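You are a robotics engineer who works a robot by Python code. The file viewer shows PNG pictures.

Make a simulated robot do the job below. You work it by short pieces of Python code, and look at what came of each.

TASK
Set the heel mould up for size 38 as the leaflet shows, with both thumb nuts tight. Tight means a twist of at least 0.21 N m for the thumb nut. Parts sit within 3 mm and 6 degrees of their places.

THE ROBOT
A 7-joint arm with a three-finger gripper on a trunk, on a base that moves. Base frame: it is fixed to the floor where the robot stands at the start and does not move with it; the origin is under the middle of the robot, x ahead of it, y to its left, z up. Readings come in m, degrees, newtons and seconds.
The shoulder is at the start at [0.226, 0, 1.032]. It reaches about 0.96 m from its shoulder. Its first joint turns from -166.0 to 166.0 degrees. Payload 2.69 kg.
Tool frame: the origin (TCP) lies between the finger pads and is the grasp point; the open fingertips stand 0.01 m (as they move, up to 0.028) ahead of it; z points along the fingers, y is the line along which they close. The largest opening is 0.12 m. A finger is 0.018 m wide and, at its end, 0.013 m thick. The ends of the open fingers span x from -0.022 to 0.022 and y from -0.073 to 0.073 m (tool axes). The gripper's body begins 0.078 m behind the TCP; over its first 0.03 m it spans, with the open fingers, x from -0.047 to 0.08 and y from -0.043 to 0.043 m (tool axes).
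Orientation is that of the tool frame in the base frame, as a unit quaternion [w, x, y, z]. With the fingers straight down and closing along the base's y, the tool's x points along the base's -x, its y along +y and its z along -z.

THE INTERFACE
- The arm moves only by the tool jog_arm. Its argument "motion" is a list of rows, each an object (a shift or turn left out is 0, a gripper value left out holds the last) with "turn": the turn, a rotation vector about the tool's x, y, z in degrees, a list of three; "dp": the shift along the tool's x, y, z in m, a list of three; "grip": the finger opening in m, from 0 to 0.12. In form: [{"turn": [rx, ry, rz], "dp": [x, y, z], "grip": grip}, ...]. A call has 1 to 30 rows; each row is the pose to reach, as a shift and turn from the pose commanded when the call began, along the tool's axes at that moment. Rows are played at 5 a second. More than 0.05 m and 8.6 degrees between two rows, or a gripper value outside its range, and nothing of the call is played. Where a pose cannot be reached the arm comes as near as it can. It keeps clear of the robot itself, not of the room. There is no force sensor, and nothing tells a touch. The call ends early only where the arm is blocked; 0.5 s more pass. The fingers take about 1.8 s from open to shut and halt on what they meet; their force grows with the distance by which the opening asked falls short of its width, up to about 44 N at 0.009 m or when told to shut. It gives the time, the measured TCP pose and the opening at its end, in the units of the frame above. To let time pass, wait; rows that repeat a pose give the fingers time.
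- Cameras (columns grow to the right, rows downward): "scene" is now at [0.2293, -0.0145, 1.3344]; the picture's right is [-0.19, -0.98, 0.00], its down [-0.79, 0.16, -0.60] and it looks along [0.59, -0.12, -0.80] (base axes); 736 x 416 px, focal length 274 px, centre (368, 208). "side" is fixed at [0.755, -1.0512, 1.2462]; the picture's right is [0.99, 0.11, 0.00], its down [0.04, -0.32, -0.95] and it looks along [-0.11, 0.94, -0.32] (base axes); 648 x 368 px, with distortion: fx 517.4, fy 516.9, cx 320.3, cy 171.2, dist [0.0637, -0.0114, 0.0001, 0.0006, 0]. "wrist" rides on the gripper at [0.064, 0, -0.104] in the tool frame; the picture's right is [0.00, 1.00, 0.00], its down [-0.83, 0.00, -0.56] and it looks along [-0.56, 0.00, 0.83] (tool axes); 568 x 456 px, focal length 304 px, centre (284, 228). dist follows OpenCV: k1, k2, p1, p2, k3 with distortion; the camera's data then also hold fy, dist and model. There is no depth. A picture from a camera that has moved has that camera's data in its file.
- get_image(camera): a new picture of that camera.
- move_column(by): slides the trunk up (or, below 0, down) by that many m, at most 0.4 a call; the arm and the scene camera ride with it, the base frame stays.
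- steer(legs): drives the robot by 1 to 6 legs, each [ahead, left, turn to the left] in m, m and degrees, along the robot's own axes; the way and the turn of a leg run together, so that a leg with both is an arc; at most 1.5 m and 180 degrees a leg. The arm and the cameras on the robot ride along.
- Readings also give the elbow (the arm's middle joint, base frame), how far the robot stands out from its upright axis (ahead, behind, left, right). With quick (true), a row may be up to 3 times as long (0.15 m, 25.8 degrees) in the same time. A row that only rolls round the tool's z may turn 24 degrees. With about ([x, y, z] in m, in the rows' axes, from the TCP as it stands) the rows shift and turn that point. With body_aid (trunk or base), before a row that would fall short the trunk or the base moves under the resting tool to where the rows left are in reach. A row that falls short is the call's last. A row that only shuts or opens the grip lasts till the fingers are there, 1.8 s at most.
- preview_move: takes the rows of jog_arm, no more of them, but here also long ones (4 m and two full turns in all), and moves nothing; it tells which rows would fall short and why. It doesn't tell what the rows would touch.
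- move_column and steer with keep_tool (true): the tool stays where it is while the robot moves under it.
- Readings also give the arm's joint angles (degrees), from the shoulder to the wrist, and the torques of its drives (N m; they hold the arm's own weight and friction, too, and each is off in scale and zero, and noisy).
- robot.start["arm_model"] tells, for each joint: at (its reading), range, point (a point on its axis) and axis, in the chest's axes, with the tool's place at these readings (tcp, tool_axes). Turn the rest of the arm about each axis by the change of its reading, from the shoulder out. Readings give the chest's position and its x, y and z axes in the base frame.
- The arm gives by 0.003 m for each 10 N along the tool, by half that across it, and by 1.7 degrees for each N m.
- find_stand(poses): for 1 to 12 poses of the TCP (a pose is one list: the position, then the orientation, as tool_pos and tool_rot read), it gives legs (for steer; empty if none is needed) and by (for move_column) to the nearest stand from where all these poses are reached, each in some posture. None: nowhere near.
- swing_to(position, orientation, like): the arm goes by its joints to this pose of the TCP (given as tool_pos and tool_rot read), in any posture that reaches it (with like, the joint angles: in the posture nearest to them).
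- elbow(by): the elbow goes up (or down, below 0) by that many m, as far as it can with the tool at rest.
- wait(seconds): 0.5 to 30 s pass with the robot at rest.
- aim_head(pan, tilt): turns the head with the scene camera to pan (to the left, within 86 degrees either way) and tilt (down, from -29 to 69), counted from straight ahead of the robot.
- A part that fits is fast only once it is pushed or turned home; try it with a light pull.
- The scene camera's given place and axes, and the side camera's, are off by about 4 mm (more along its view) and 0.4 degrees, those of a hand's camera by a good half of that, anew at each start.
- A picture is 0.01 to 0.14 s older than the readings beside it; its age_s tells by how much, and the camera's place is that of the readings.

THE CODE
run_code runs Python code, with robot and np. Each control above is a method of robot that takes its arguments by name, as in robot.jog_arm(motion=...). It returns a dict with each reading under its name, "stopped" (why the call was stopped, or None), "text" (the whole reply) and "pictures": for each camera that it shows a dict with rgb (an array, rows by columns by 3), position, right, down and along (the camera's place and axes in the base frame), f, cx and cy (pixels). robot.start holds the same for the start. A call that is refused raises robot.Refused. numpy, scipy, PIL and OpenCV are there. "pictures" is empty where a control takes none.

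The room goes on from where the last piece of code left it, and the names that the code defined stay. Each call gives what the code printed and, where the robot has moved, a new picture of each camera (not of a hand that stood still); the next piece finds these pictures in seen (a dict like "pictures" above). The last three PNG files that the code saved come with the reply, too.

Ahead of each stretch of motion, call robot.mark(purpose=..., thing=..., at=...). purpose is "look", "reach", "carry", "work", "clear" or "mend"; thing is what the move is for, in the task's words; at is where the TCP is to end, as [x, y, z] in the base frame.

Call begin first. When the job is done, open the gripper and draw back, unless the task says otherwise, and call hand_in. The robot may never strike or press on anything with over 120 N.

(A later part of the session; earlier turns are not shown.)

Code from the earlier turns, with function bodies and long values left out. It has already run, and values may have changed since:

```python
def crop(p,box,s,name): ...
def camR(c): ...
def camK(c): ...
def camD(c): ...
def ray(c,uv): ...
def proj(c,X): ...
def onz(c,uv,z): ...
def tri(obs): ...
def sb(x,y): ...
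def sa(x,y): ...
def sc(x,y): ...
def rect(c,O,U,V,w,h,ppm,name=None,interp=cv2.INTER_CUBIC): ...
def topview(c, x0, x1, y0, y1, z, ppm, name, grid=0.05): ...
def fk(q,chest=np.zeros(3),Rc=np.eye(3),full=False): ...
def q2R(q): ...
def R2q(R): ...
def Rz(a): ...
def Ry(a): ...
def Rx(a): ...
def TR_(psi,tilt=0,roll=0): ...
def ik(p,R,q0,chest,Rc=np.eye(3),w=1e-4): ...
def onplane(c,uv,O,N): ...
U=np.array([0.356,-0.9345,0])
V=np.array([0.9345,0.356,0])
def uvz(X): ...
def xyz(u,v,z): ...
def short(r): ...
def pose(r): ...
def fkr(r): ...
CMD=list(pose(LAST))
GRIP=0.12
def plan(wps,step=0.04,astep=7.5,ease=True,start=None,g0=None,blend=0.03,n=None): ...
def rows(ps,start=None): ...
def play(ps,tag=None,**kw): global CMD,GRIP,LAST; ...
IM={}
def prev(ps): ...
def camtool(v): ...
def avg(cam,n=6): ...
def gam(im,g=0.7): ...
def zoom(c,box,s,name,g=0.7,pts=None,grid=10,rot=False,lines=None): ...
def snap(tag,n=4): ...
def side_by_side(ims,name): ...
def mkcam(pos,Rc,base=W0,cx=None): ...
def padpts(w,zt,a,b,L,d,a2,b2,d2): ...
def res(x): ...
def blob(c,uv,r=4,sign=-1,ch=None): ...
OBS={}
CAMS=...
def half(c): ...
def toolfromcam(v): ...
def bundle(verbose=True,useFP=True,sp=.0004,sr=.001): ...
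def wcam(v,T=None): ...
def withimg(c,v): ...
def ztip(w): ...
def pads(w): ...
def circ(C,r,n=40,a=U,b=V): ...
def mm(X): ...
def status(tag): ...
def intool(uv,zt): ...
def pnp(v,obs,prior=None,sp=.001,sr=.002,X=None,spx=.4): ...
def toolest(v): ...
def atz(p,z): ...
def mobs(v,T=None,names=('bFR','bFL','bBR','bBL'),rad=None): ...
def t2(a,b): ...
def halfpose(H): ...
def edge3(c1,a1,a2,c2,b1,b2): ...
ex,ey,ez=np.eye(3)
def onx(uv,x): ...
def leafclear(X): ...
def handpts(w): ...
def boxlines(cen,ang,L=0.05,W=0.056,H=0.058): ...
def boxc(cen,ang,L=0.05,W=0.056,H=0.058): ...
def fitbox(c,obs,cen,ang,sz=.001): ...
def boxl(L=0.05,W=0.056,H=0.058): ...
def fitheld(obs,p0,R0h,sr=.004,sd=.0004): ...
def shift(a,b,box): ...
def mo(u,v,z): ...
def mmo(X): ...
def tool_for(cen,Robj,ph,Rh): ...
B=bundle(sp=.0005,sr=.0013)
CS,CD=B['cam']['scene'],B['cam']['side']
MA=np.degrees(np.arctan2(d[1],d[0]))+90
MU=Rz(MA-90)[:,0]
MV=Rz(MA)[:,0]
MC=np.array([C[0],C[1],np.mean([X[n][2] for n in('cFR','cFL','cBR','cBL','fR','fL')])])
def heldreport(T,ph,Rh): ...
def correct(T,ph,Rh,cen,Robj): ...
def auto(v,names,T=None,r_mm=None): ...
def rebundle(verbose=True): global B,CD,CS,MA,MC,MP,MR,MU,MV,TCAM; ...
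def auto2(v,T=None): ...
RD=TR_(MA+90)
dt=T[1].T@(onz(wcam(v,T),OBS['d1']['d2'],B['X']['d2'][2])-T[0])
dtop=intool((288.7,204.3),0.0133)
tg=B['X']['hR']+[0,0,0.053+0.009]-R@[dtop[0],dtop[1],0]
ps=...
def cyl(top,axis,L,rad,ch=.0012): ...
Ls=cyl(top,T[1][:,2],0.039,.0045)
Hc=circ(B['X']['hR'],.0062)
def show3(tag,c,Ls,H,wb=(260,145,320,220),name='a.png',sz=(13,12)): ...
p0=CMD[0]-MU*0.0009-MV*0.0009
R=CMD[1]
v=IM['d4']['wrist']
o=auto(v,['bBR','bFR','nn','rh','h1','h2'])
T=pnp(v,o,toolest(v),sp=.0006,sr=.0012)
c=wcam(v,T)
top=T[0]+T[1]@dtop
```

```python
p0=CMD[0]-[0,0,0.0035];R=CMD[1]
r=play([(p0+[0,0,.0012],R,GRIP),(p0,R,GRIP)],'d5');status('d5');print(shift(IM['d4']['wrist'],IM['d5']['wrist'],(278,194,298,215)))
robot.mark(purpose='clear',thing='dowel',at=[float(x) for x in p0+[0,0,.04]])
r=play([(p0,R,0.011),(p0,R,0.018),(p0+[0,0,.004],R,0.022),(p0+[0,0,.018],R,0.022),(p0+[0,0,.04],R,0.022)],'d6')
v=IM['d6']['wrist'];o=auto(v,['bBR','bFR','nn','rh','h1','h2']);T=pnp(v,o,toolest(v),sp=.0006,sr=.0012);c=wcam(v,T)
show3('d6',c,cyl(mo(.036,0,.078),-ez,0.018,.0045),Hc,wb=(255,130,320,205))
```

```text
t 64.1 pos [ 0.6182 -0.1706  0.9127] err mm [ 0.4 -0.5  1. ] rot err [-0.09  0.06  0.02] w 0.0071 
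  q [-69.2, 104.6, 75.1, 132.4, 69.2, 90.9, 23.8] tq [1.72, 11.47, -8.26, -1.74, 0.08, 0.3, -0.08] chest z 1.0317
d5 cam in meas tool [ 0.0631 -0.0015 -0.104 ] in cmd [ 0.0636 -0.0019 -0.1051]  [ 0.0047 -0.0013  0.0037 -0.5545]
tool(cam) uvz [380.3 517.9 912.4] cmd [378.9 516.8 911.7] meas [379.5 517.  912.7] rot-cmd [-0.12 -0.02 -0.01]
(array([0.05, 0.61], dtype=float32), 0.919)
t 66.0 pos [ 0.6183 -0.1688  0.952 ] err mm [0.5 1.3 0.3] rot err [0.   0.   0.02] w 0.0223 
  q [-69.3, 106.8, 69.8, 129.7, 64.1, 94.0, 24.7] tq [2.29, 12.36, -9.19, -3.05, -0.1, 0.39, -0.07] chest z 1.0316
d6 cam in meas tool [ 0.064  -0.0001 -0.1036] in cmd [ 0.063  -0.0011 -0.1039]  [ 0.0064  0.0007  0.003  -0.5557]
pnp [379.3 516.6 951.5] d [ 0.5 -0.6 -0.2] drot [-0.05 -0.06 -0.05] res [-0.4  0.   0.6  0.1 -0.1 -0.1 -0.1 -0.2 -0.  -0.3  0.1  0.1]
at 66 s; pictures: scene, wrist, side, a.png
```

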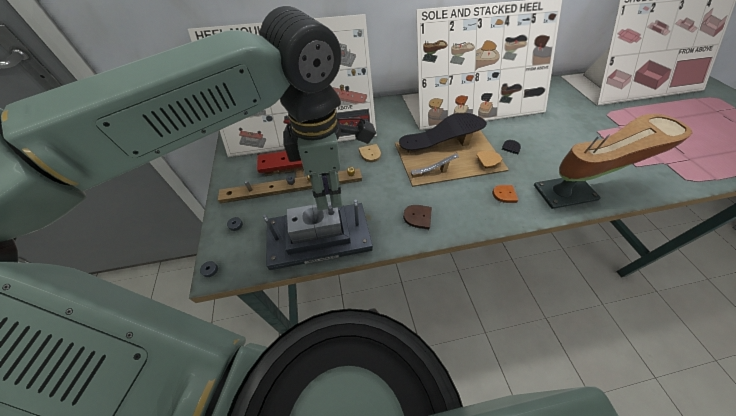

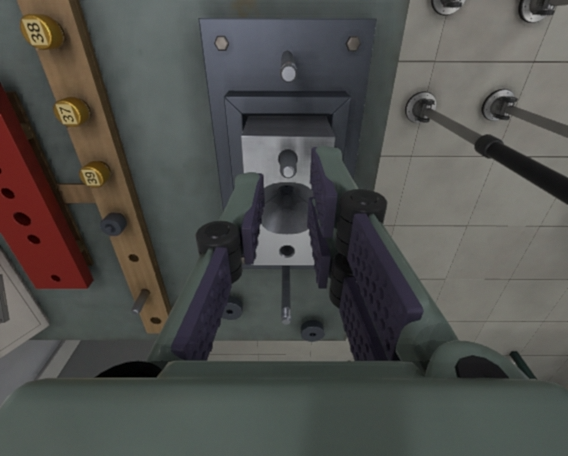

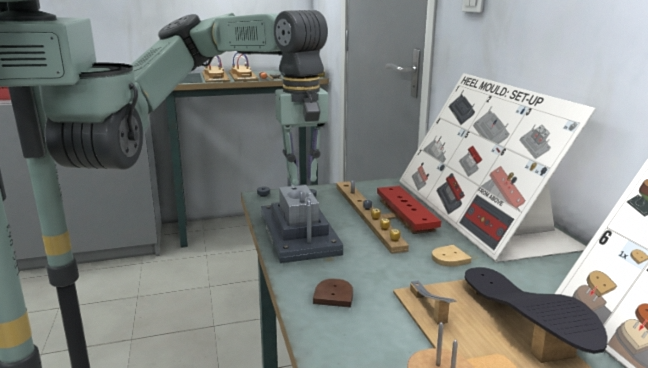

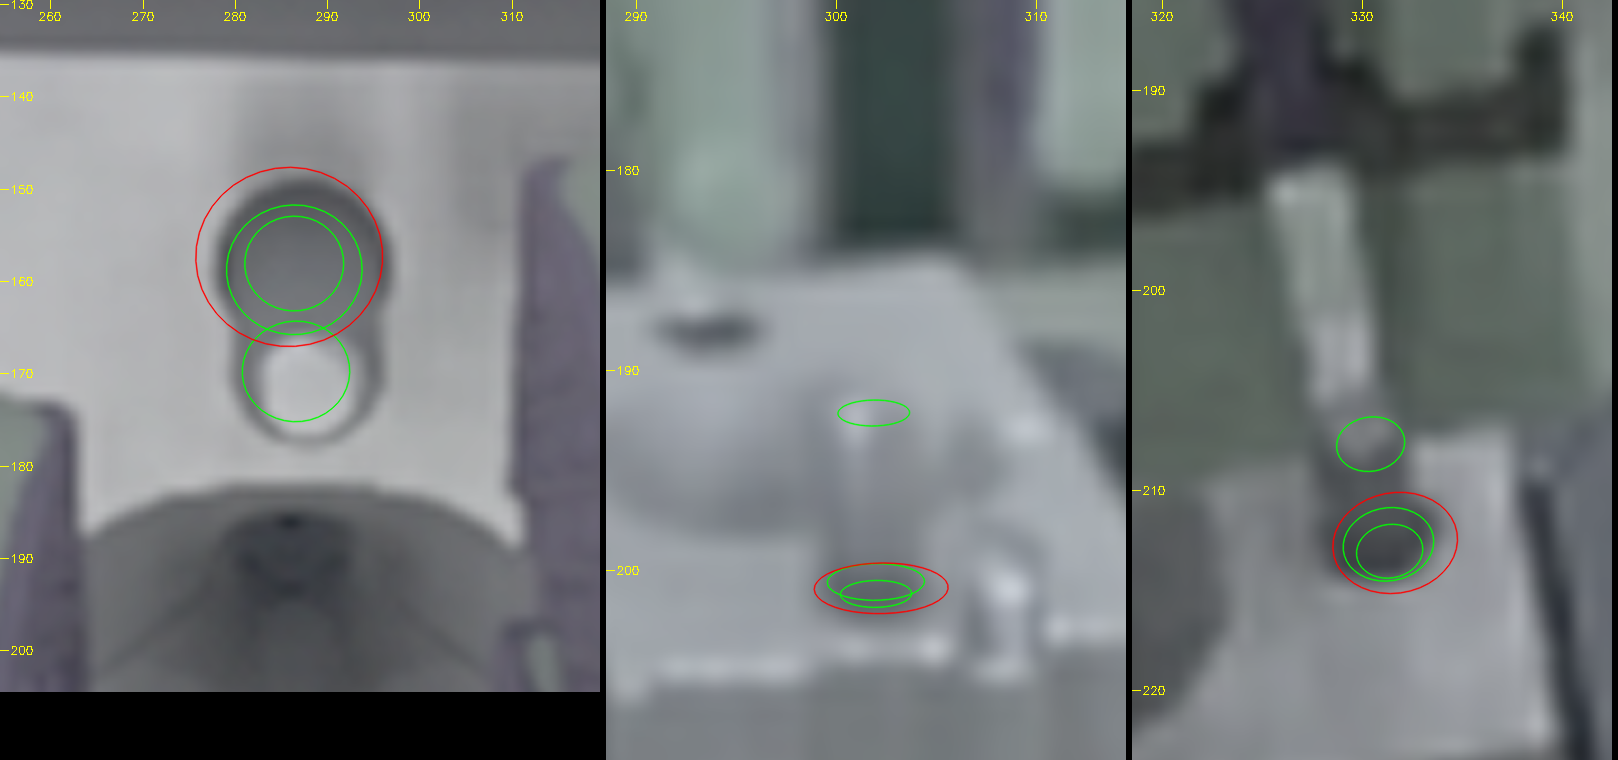

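```python
gD=B['X']['d1']+[0,0,0.0135]-RD[:,1]*0.0009
robot.mark(purpose='reach',thing='second dowel',at=[float(x) for x in gD])
ps=plan([(mo(-0.03,0.07,0.135),RD,0.022),(gD+[0,0,0.06],RD,0.022),(gD+[0,0,0.028],RD,0.022)],step=0.035,blend=.025)
r=play(ps,'e1');status('e1')
v=IM['e1']['wrist'];c=wcam(v,toolest(v))
o=auto(v,['nn','rh']);o['d1']=blob(v,proj(c,B['X']['d1'])[0],8,1);o['h1']=blob(v,proj(c,B['X']['h1'])[0],15,-1,0);o['h2']=blob(v,proj(c,B['X']['h2'])[0],20,-1,0);print(o)
T=pnp(v,o,toolest(v),sp=.0006,sr=.0012)
dt=T[1].T@(onz(wcam(v,T),o['d1'],B['X']['d2'][2])-T[0]);print(dt*1e3)
zoom(v,(230,130,350,280),6,'a.png',g=.7,pts=list(o.values()));
```

```text
t 68.3 pos [0.7007 0.0617 0.8813] err mm [ 0.8  0.6 -1.1] rot err [0.   0.   0.02] w 0.0223 
  q [-69.2, 97.5, 84.2, 96.0, 81.8, 95.0, 61.6] tq [1.23, 18.24, -11.54, -0.13, 0.08, 0.26, -0.13] chest z 1.0316
e1 cam in meas tool [ 0.0633  0.0008 -0.1057] in cmd [ 0.0629 -0.0002 -0.1046]  [ 0.0039 -0.003   0.0048 -0.5569]
tool(cam) uvz [192.6 675.1 882.7] cmd [192.1 675.8 882.4] meas [191.8 676.8 881.3] rot-cmd [-0.22  0.14 -0.05]
code18:8: RuntimeWarning: invalid value encountered in scalar divide
  w=np.clip(w-.15*w.max(),0,.7*w.max());x,y=(w*X).sum()/w.sum(),(w*Y).sum()/w.sum()
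Traceback (most recent call last):
  File "code55", line 7, in <module>
    o=auto(v,['nn','rh']);o['d1']=blob(v,proj(c,B['X']['d1'])[0],8,1);o['h1']=blob(v,proj(c,B['X']['h1'])[0],15,-1,0);o['h2']=blob(v,proj(c,B['X']['h2'])[0],20,-1,0);print(o)
                                                                                                                              ~~~~^^^^^^^^^^^^^^^^^^^^^^^^^^^^^^^^^^^
  File "code18", line 6, in blob
    Y,X=np.mgrid[int(y-r-3):int(y+r+5),int(x-r-3):int(x+r+5)];ok=(X>=0)&(Y>=0)&(X<g.shape[1])&(Y<g.shape[0]);X=X[ok];Y=Y[ok]
                 ~~~^^^^^^^
ValueError: cannot convert float NaN to integer
at 68 s; pictures: scene, wrist, side
```

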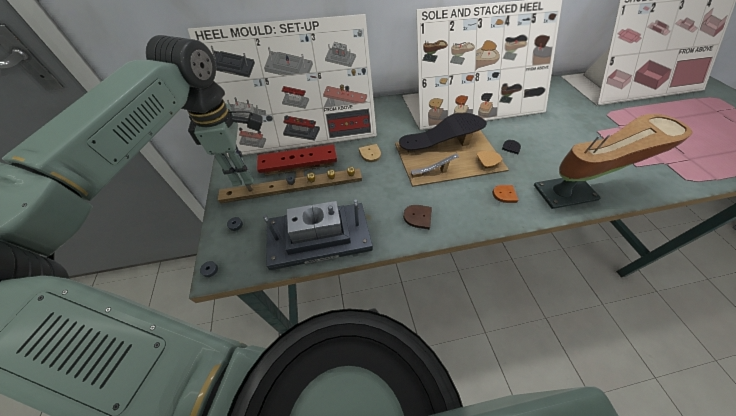

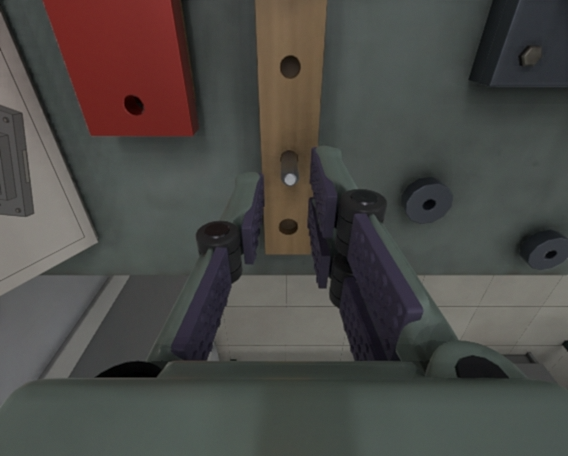

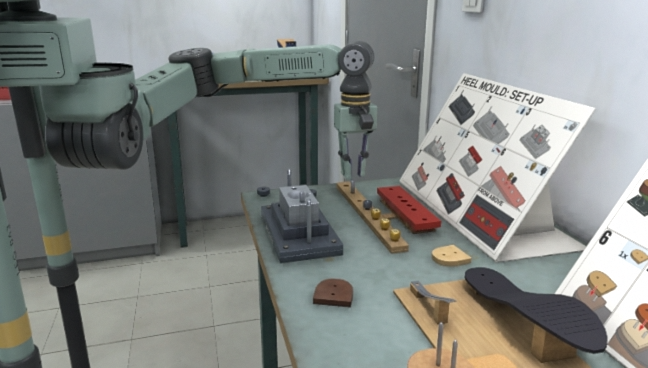

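```python
o=auto(v,['nn','nf','rh','bBL']);o['d1']=blob(v,proj(c,B['X']['d1'])[0],8,1);o['h1']=blob(v,proj(c,B['X']['h1'])[0],15,-1,0);print(o)
o.pop('bBL')
T=pnp(v,o,toolest(v),sp=.0006,sr=.0012)
dt=T[1].T@(onz(wcam(v,T),o['d1'],B['X']['d2'][2])-T[0]);print(dt*1e3)
zoom(v,(230,130,480,280),5,'a.png',g=.7,pts=list(o.values()));
```

```text
{'nn': (np.float64(550.62), np.float64(254.14)), 'nf': (np.float64(428.84), np.float64(204.06)), 'rh': (np.float64(288.03), np.float64(226.7)), 'bBL': (np.float64(530.79), np.float64(54.64)), 'd1': (np.float64(289.77), np.float64(179.08)), 'h1': (np.float64(133.48), np.float64(104.43))}
pnp [191.9 676.8 881.6] d [-0.2  0.9 -0.5] drot [-0.05  0.04 -0.07] res [ 0.   0.5  0.   0.3 -0.4 -0.2 -0.2 -0.8  0.3  0.3]
[ 0.0635  1.8874 40.1139]
at 68 s; pictures: a.png
```

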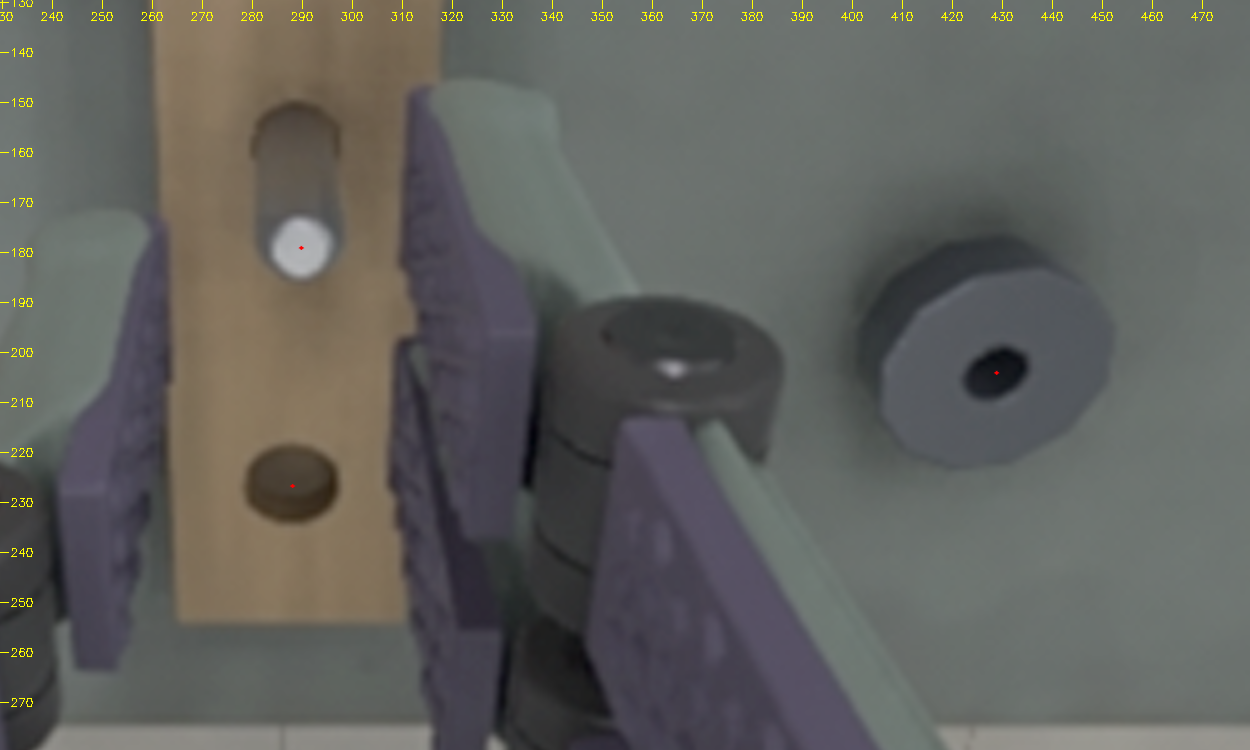

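```python
g=CMD[0]+T[1]@(dt-[0,0.0013,0.013]);R=CMD[1]
ps=[(g+[0,0,z],R,w_) for z,w_ in((0.021,.022),(0.011,.021),(0.003,.019),(0,.017),(0,.012),(0,.007),(0,.0035),(0,.0035),(0,.0035))]
r=play(ps,'e2');status('e2')
if 0.006<r['width']<0.0095:
    p0=CMD[0].copy();R=RD
    tg=mo(-0.0361,-0.0003,0.060)+[0,0,0.049+0.010]-R@[dtop[0],dtop[1],0]
    robot.mark(purpose='carry',thing='second dowel',at=[float(x) for x in tg])
    ps=[(p0+[0,0,z],R,GRIP) for z in(0.004,0.011,0.022)]
    ps+=plan([(p0+[0,0,0.06]+xyz(.005,-.005,0),R),(mo(-0.07,0.085,0.148),R),(tg+[0,0,0.026],R),(tg,R)],step=0.033,start=ps[-1][:2],blend=0.022)
    r=play(ps,'e3');status('e3')
    v=IM['e3']['wrist'];o=auto(v,['nn','rh','h1']);print(o)
    side_by_side([zoom(v,(200,0,380,330),3.5,None,g=.6),zoom(v,(250,140,330,230),9,None,g=.55)],'a.png')
```

```text
t 70.7 pos [0.7002 0.0621 0.8547] err mm [ 0.9  1.3 -0.6] rot err [-0.09  0.06  0.02] w 0.007 
  q [-69.5, 95.6, 86.4, 97.0, 83.9, 93.0, 61.3] tq [1.67, 18.21, -11.4, 0.0, -0.02, 0.33, -0.07] chest z 1.0316
e2 cam in meas tool [ 0.0644 -0.0005 -0.1035] in cmd [ 0.0634 -0.002  -0.103 ]  [ 0.0049 -0.001   0.0035 -0.5562]
tool(cam) uvz [193.1 676.4 854. ] cmd [192.1 675.2 855.3] meas [191.2 676.4 854.7] rot-cmd [-0.1   0.09  0.01]
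t 73.8 pos [ 0.5921 -0.1022  0.9399] err mm [0.2 0.9 0.5] rot err [0.   0.   0.02] w 0.007 
  q [-79.7, 103.2, 70.8, 129.5, 67.5, 96.0, 35.9] tq [2.21, 12.54, -9.28, -2.57, -0.1, 0.29, -0.06] chest z 1.0317
e3 cam in meas tool [ 0.0646  0.     -0.1027] in cmd [ 0.0639 -0.0005 -0.1032]  [ 0.0042 -0.0032  0.005  -0.5574]
tool(cam) uvz [308.4 516.  938.4] cmd [307.1 516.4 939.4] meas [306.3 516.9 939.9] rot-cmd [-0.22  0.17 -0.03]
{'nn': (np.float64(318.27), np.float64(300.47)), 'rh': (np.float64(136.01), np.float64(284.91)), 'h1': (np.float64(12.58), np.float64(226.78))}
at 74 s; pictures: scene, wrist, side, a.png
```

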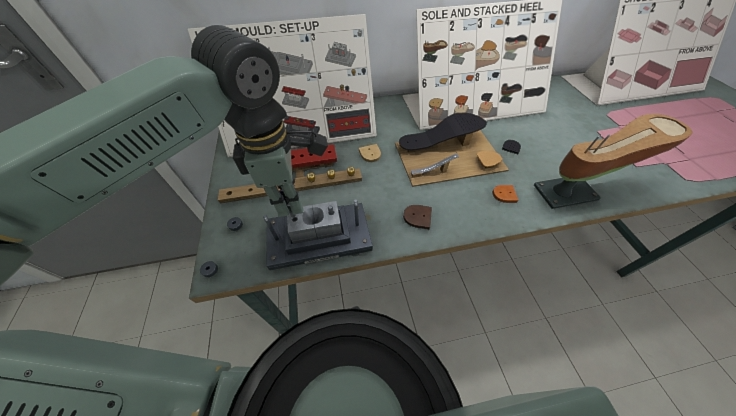

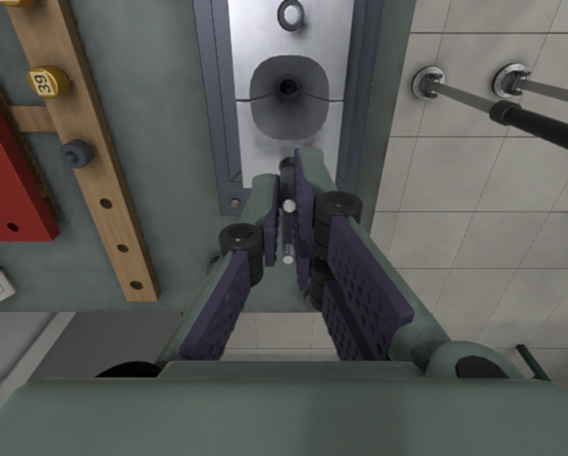

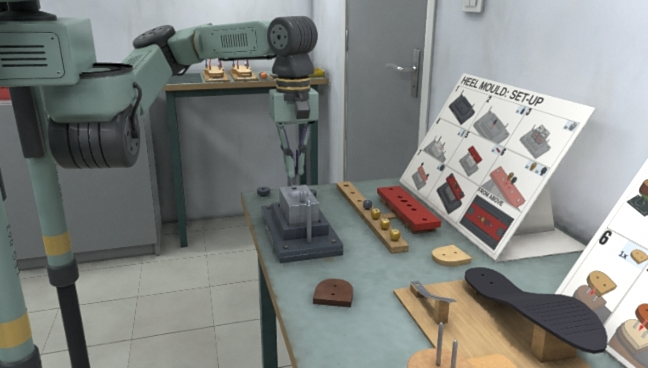

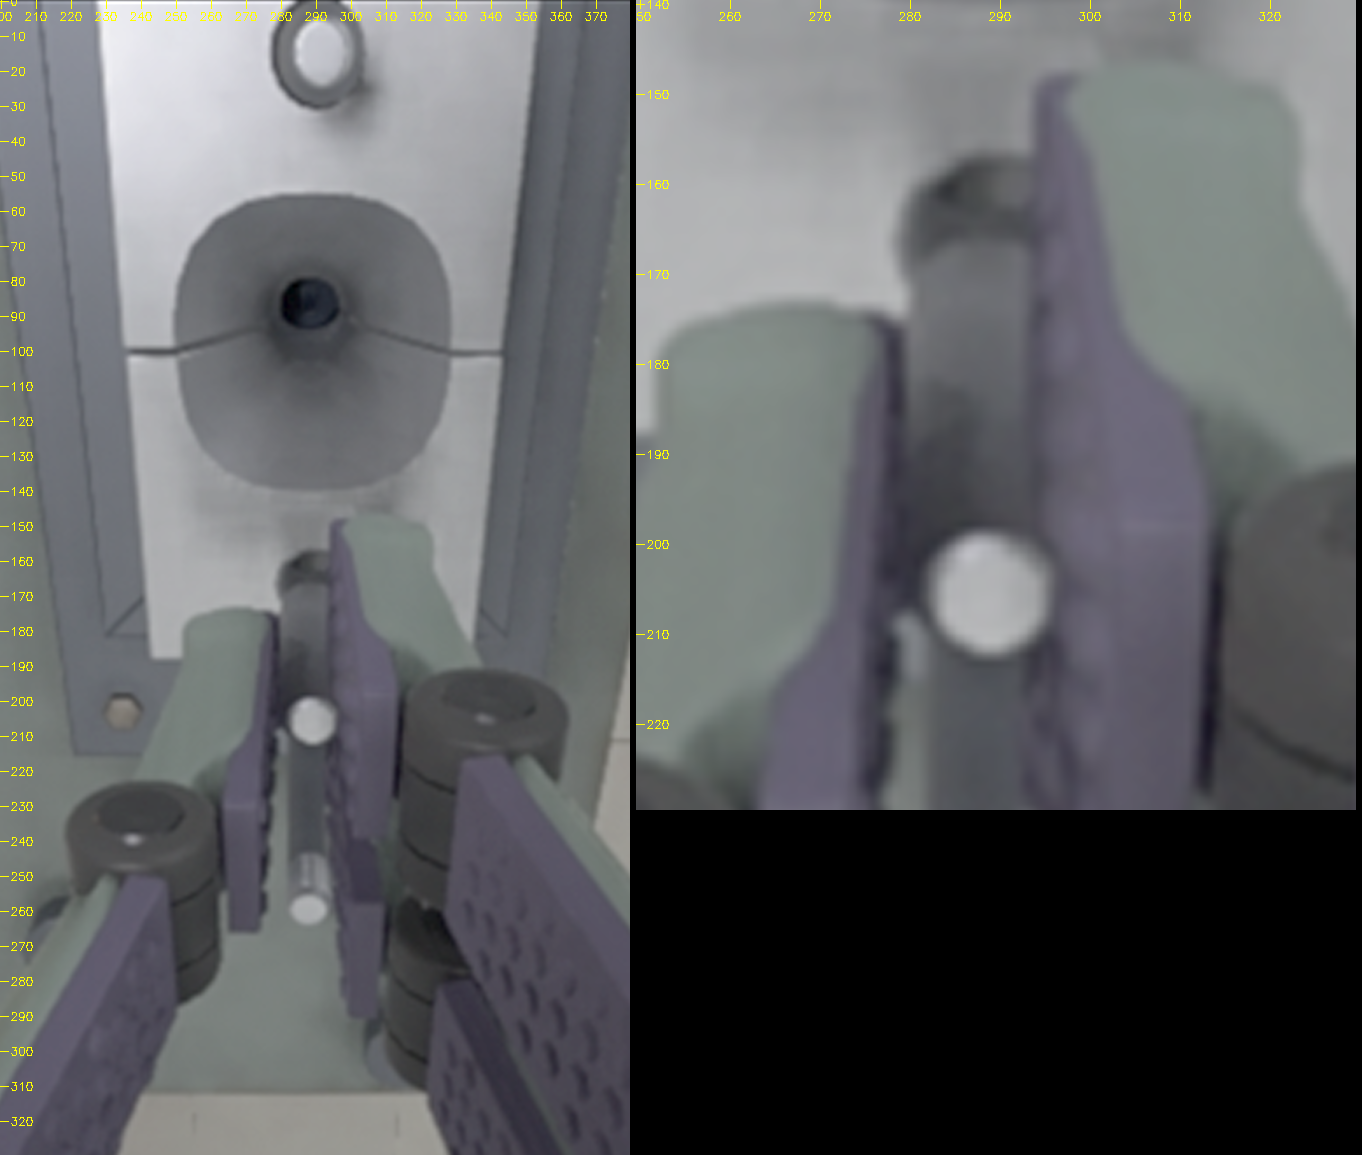

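```python
o=dict(rh=o['rh'],bBL=(234,203.4),sL=(287.6,259.3),cBL=(220.3,215.5),oBL=(229.3,181.3),oFL=(345,181.7))
T=pnp(v,o,toolest(v),sp=.0006,sr=.0012);c=wcam(v,T)
dtop2=intool((288.8,205.5),0.0124);top=T[0]+T[1]@dtop2;bot=top+T[1][:,2]*.036
hole=onz(c,(289.2,166.5),MC[2]+.0597);print(dtop2,mmo(top),mmo(bot),mmo(hole),mmo(B['X']['hL']))
show3('e3',c,cyl(top,T[1][:,2],0.036,.0045),circ(hole,.0062))
```

```text
pnp [307.1 516.9 938.7] d [-0.1  0.5 -0.6] drot [-0.   -0.    0.01] res [-0.1 -0.1  0.5  0.  -0.3 -0.1  0.1  0.1  0.1  0.4 -0.4 -0.4]
[-0.0002  0.001   0.0124] [-36.2   0.2 105.9] [-36.2   0.1  69.9] [-36.6  -0.7  59.7] [-35.9  -0.3  60.1]
at 74 s; pictures: a.png
```

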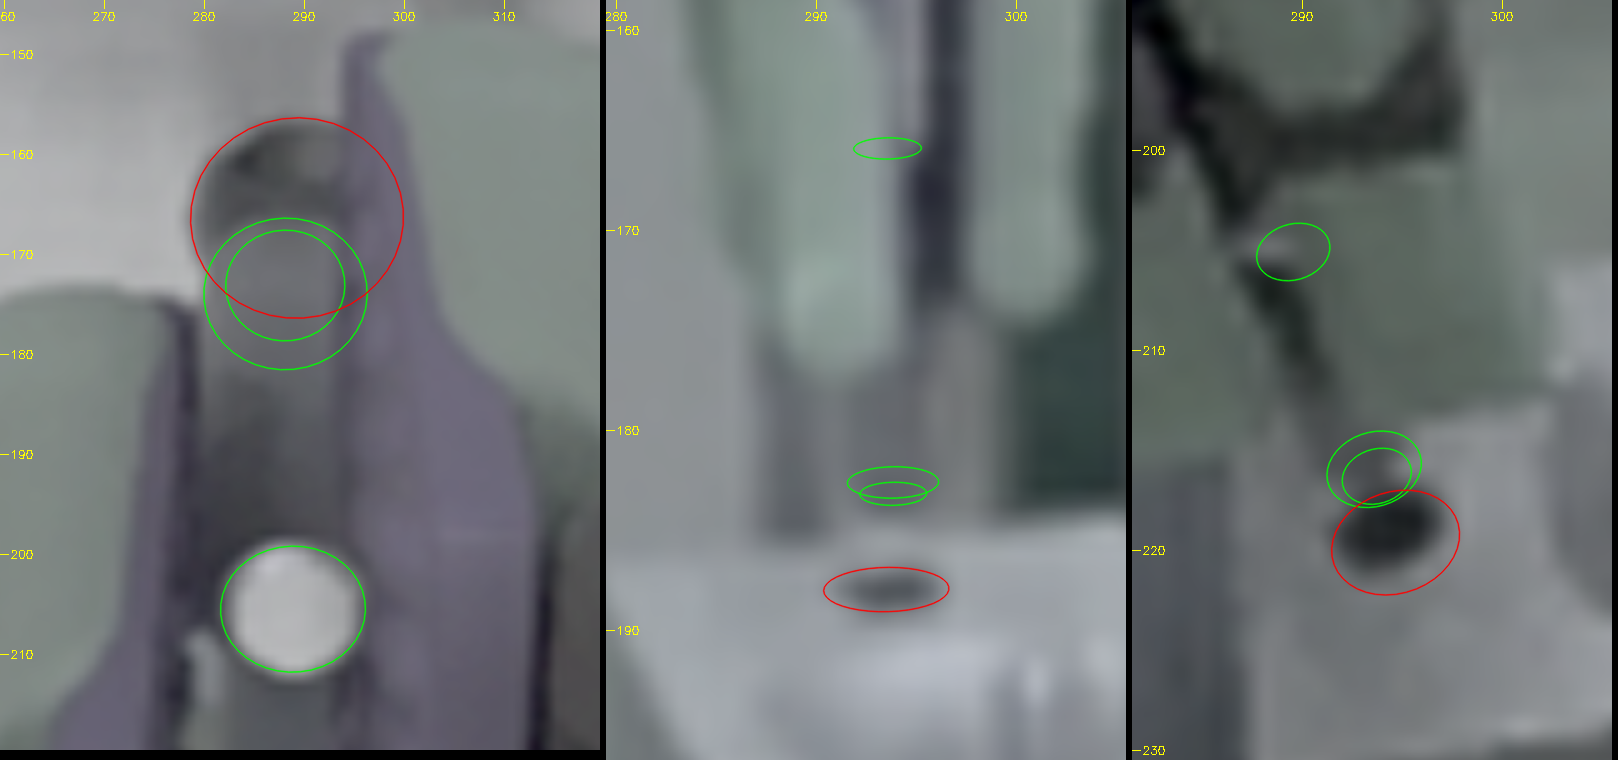

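```python
p0=CMD[0]-MU*0.0002-MV*0.0004;R=CMD[1]
robot.mark(purpose='carry',thing='second dowel',at=[float(x) for x in p0-[0,0,.027]])
r=play([(p0-[0,0,z],R,GRIP) for z in(0.004,0.008,0.011,0.014,0.018,0.022,0.025,0.0272)],'e4');status('e4')
v=IM['e4']['wrist'];print(blob(v,(288.8,205.5),9,1),blob(IM['e3']['wrist'],(288.8,205.5),9,1))
zoom(v,(240,130,340,240),8,'a.png',g=.55);
```

```text
t 75.7 pos [ 0.5918 -0.1021  0.9125] err mm [0.3 0.9 0.3] rot err [0.   0.   0.02] w 0.007 
  q [-79.9, 101.4, 74.3, 131.3, 70.9, 94.0, 35.5] tq [1.52, 12.3, -9.24, -1.97, -0.03, 0.36, -0.08] chest z 1.0317
e4 cam in meas tool [ 0.0636 -0.0006 -0.1035] in cmd [ 0.0628 -0.0013 -0.1038]  [ 0.0053 -0.0006  0.0035 -0.5553]
tool(cam) uvz [307.4 516.6 911.6] cmd [306.9 516.  912.2] meas [306.1 516.7 912.5] rot-cmd [-0.08  0.03  0.03]
(np.float64(288.68), np.float64(205.6)) (np.float64(288.64), np.float64(205.65))
at 76 s; pictures: scene, wrist, side, a.png
```

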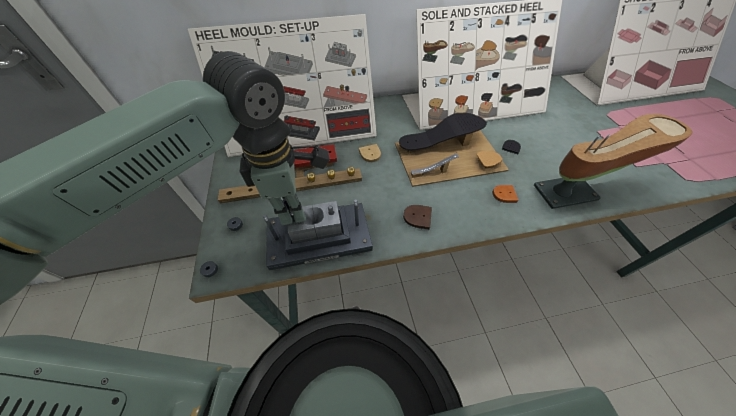

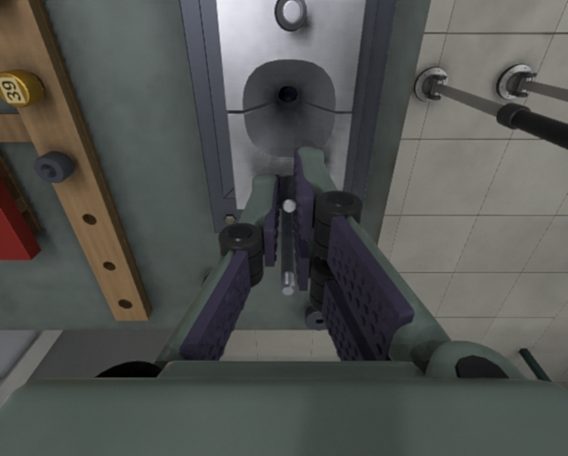

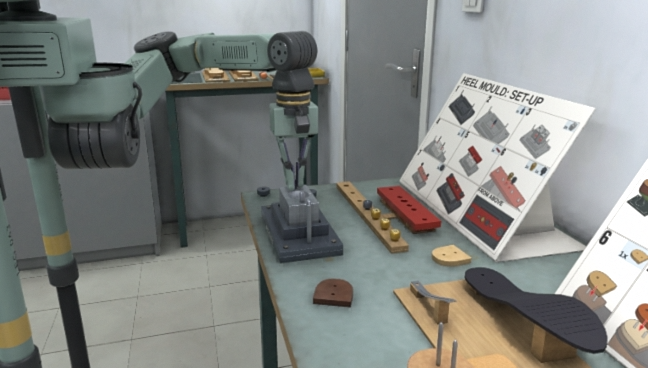

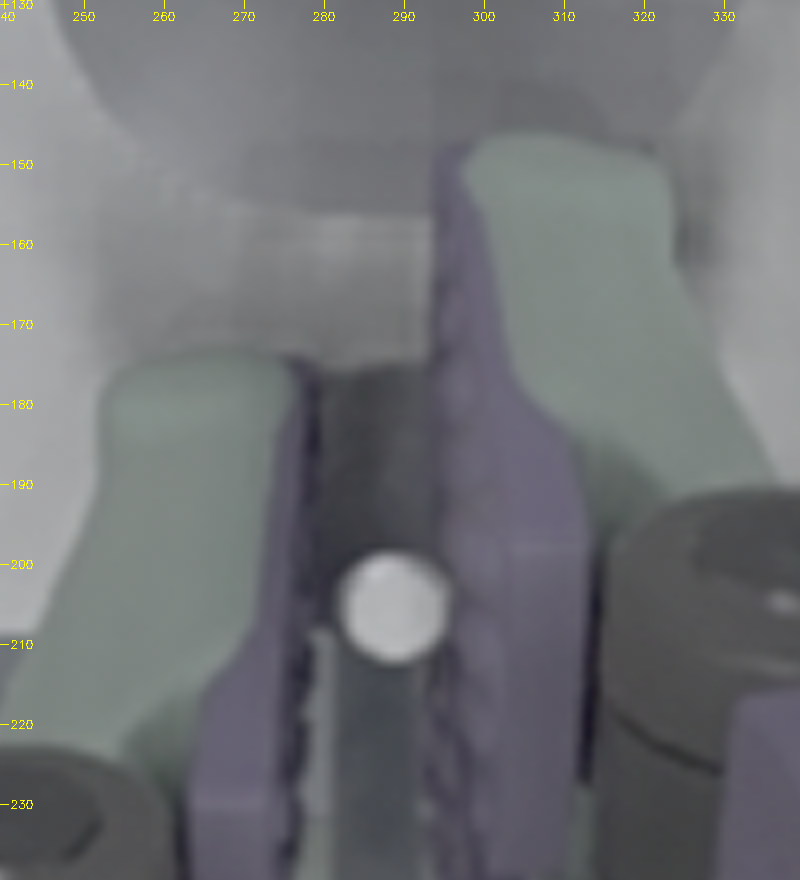

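```python
c=B['cam']['b5'];Xt=B['X']['pFL']
for th_ in(.012,.014,.016): print(th_,proj(c,Xt),proj(c,Xt-[0,0,th_]),proj(CD,B['X']['pBR']-[0,0,th_]))
PC=np.mean([B['X'][n] for n in('h1','h2','h3','h4','h5','h6')],0);d=B['X']['h6']-B['X']['h1'];PA=np.degrees(np.arctan2(d[1],d[0]));print(mmo(PC),PA+90-MA)
p0=CMD[0]-[0,0,0.0005];R=CMD[1]
robot.mark(purpose='clear',thing='second dowel',at=[float(x) for x in p0+[0,0,.04]])
r=play([(p0,R,0.011),(p0,R,0.018),(p0+[0,0,.004],R,0.022),(p0+[0,0,.018],R,0.023),(p0+[0,0,.038],R,0.028)],'e5')
RP=TR_(PA+180);gP=PC+[0,0,0.0272-0.012]
robot.mark(purpose='reach',thing='red plate',at=[float(x) for x in gP])
ps=plan([(mo(-0.033,0.10,0.13),RD,0.055),(gP+[0,0,0.075]-MV*.01,RP,0.072),(gP+[0,0,0.04],RP,0.072)],step=0.035,blend=.025)
print(np.min([leafclear(handpts(g_)@R_.T+p+U*.3) for p,R_,g_ in ps],0), [round(float((((0.824+(q[:,2]-0.802)*0.58)-q@V)*0.866).min()),3) for q in [handpts(g_)@R_.T+p for p,R_,g_ in ps+[(gP,RP,.072)]]])
r=play(ps,'g1');status('g1')
zoom(IM['e5']['wrist'],(200,0,380,280),4,'b.png',g=.7)
v=IM['g1']['wrist'];zoom(v,(150,0,420,350),3.6,'a.png',g=.7);
```

```text
0.012 [[ 42.3582 223.5839]] [[ 49.4413 213.4996]] [[440.1589 226.1327]]
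0.014 [[ 42.3582 223.5839]] [[ 50.5821 211.8754]] [[440.0851 227.0685]]
0.016 [[ 42.3582 223.5839]] [[ 51.712  210.2668]] [[440.0114 228.0032]]
[-29.9 239.9   5.6] -0.022018591983027136
t 77.5 pos [ 0.5918 -0.1022  0.9497] err mm [ 0.3  0.8 -0. ] rot err [0.   0.   0.02] w 0.0284 
  q [-79.8, 103.8, 69.3, 128.9, 66.2, 96.8, 36.1] tq [2.15, 12.41, -8.93, -2.59, 0.05, 0.36, -0.11] chest z 1.0316
e5 cam in meas tool [ 0.0644 -0.0008 -0.1043] in cmd [ 0.0638 -0.0015 -0.1043]  [ 0.0037  0.0001  0.002  -0.5565]
[0.0746 0.0701] [0.286, 0.255, 0.224, 0.193, 0.161, 0.128, 0.096, 0.067, 0.051, 0.044, 0.024]
t 79.9 pos [ 0.8164 -0.0218  0.8802] err mm [-0.5  0.  -1. ] rot err [ 0.09 -0.06  0.04] w 0.0726 
  q [-49.2, 99.4, 88.0, 83.9, 80.9, 93.0, 54.0] tq [1.22, 20.0, -11.18, -0.45, 0.07, 0.23, -0.14] chest z 1.0316
g1 cam in meas tool [ 0.0636 -0.0014 -0.104 ] in cmd [ 0.0635 -0.0008 -0.1029]  [ 0.0053 -0.0006  0.0034 -0.5574]
tool(cam) uvz [312.2 755.7 879.9] cmd [311.2 755.6 881.2] meas [311.  755.2 880.2] rot-cmd [-0.08  0.18  0.02]
at 80 s; pictures: scene, wrist, side, b.png, a.png
```

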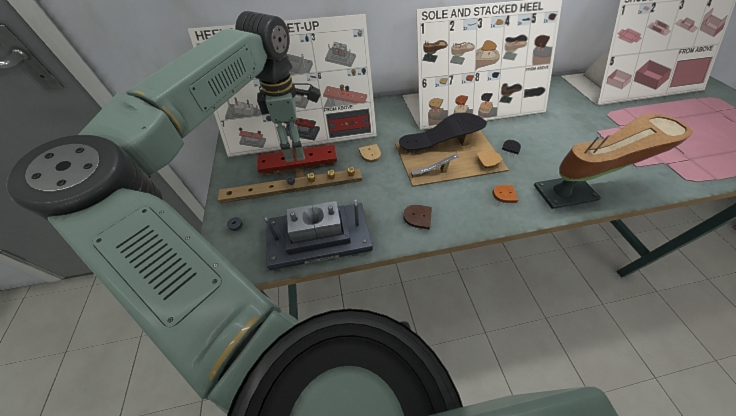

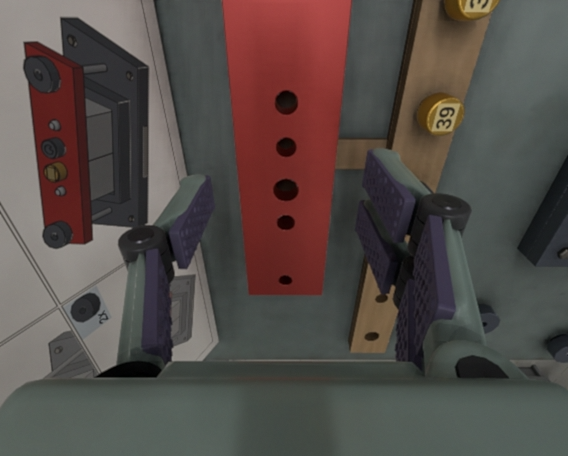

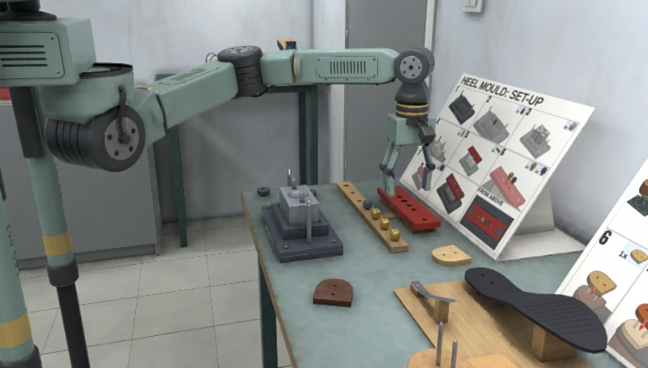

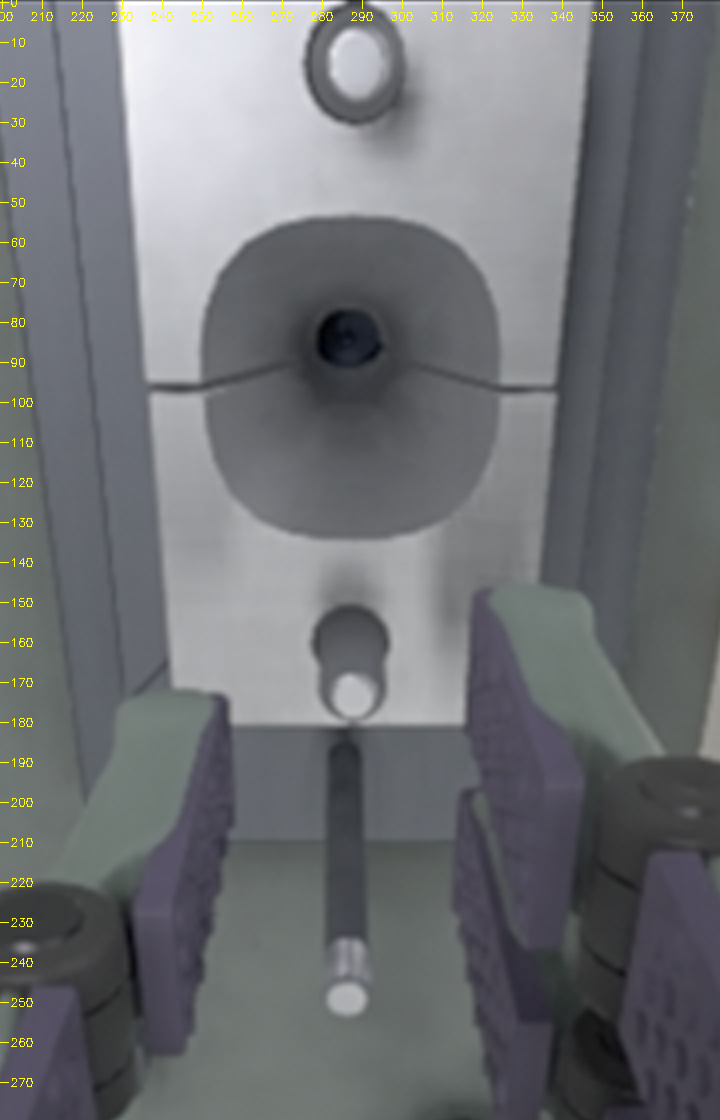

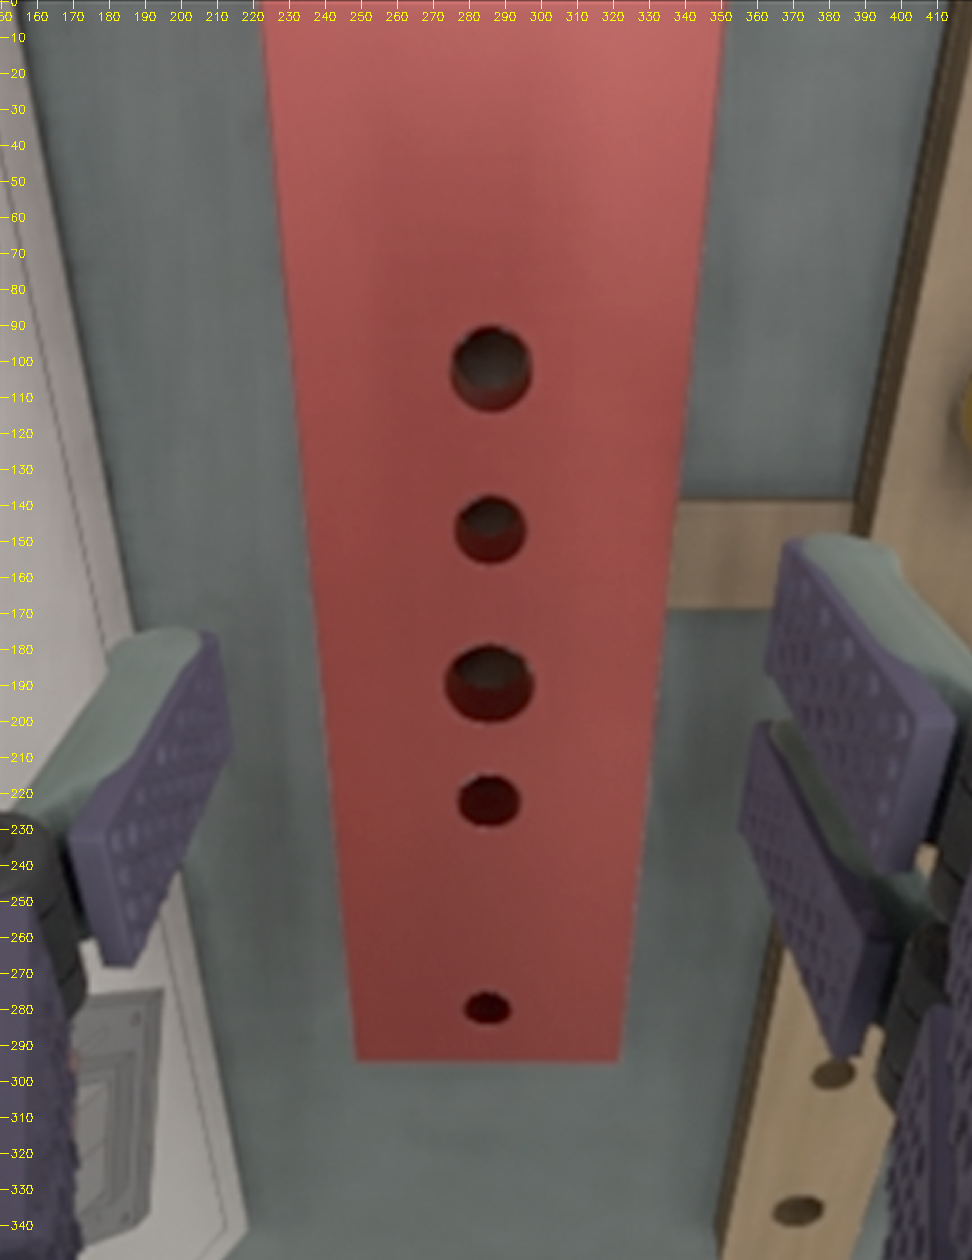

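```python
CAMS['g1']=v
OBS['g1']=dict(h5=(286.1,102.3),h4=(285.9,146.8),h3=(285.6,189.6),h2=(285.5,222.1),h1=(285.1,279.7),pBL=(248.3,294.5),pFL=(321.7,294.7),rh=(371.4,336.2))
T=pnp(v,OBS['g1'],toolest(v),sp=.0006,sr=.0012);c=wcam(v,T);zp=PC[2]
for n,hw in(('h5',11.3),('h4',10),('h3',12.5),('h2',8.7),('h1',6.6)):
    q=OBS['g1'][n];print(n,mmo(onz(c,q,zp)),np.linalg.norm(onz(c,(q[0]-hw,q[1]),zp)-onz(c,(q[0]+hw,q[1]),zp))*1e3)
print([mmo(onz(c,q,zp)) for q in[(222.5,10),(350.3,10),(248.3,294.5),(321.7,294.7)]])
LO=xyz(0.118,0.974,1.062);LV2=(xyz(0.118,0.8235,0.802)-LO);LV2/=np.linalg.norm(LV2)
rect(c,LO+MU*0.12+LV2*0.19,MU,LV2,0.19,0.115,7500,'a.png');
rect(wcam(IM['b1']['wrist'],toolest(IM['b1']['wrist'])),LO+MU*0.28+LV2*0.11,MU,LV2,0.15,0.195,5500,'b.png');
```

```text
pnp [311.4 755.4 879.7] d [-0.1 -0.1 -0.7] drot [ 0.01 -0.03 -0.02] res [ 0.  -0.2 -0.2 -0.   0.   0.2 -0.   0.3 -0.1  0.   0.7 -0.2  0.1 -0.3 -0.6  0.1]
h5 [  6.  239.9   5.6] 11.348702922286785
h4 [-16.9 239.8   5.6] 10.885113257828305
h3 [-42.8 239.9   5.6] 14.799841730030744
h2 [-65.7 239.8   5.6] 11.035683458003994
h1 [-115.6  239.8    5.6] 9.583945668219792
[array([ 43.6, 267.7,   5.6]), array([ 43.7, 212.4,   5.6]), array([-130.9,  267.5,    5.6]), array([-130.9,  212.1,    5.6])]
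at 80 s; pictures: a.png, b.png
```

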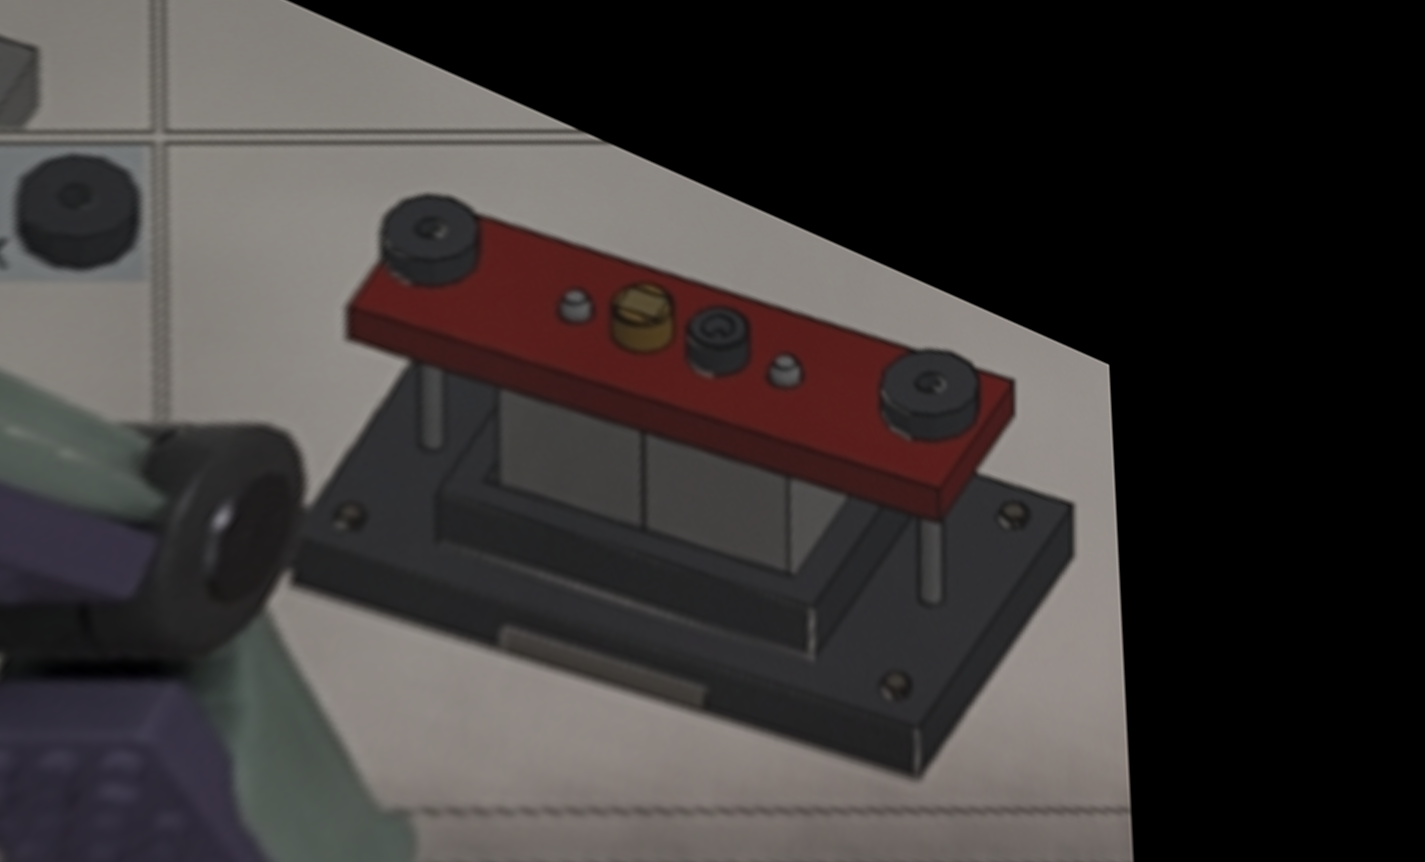

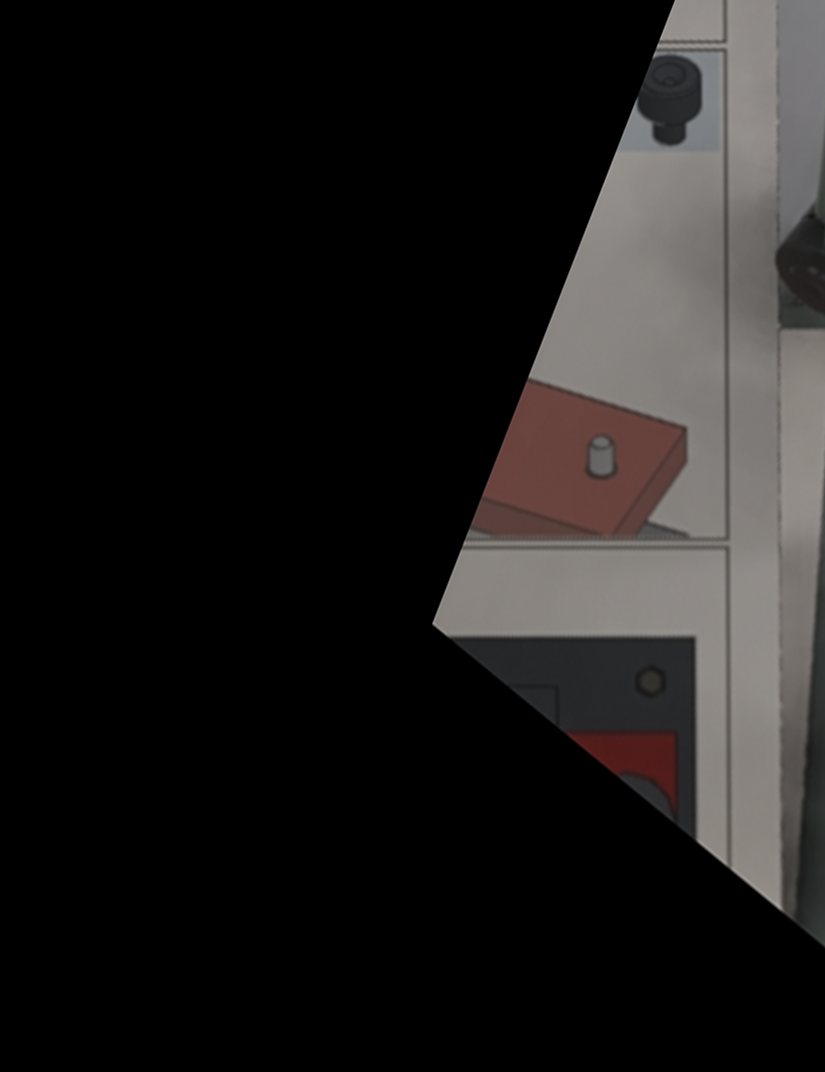

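```python
gP=PC+[0,0,0.0165];g=CMD[0]+(gP-T[0])*[1,1,0]+[0,0,gP[2]-CMD[0][2]+0.0008];R=RP;print(mmo(g),mmo(gP))
ps=[(g+[0,0,z],R,w_) for z,w_ in((0.032,.072),(0.018,.07),(0.006,.068),(0.001,.066),(0,.06),(0,.052),(0,.043),(0,.043),(0,.043))]
r=play(ps,'g2');status('g2')
v=IM['g2']['wrist'];side_by_side([zoom(v,(170,0,400,360),3.2,None,g=.7),zoom(IM['g2']['side'],(375,165,450,240),11,None)],'a.png')
```

```text
[-30.1 240.1  22.9] [-29.9 239.9  22.1]
t 82.3 pos [ 0.817  -0.0211  0.8425] err mm [-0.   0.5 -0.8] rot err [0.19 0.28 0.13] w 0.0562 
  q [-49.2, 96.8, 90.5, 84.7, 83.3, 90.3, 53.6] tq [1.5, 19.93, -11.43, -0.08, 0.05, 0.11, -0.17] chest z 1.0316
g2 cam in meas tool [ 0.064  -0.0012 -0.1043] in cmd [ 0.0641 -0.0018 -0.1032]  [ 0.0063 -0.0025  0.0055 -0.5593]
tool(cam) uvz [312.3 756.7 842.4] cmd [311.  755.8 843.3] meas [310.6 756.  842.5] rot-cmd [-0.19  0.31  0.08]
at 82 s; pictures: scene, wrist, side, a.png
```

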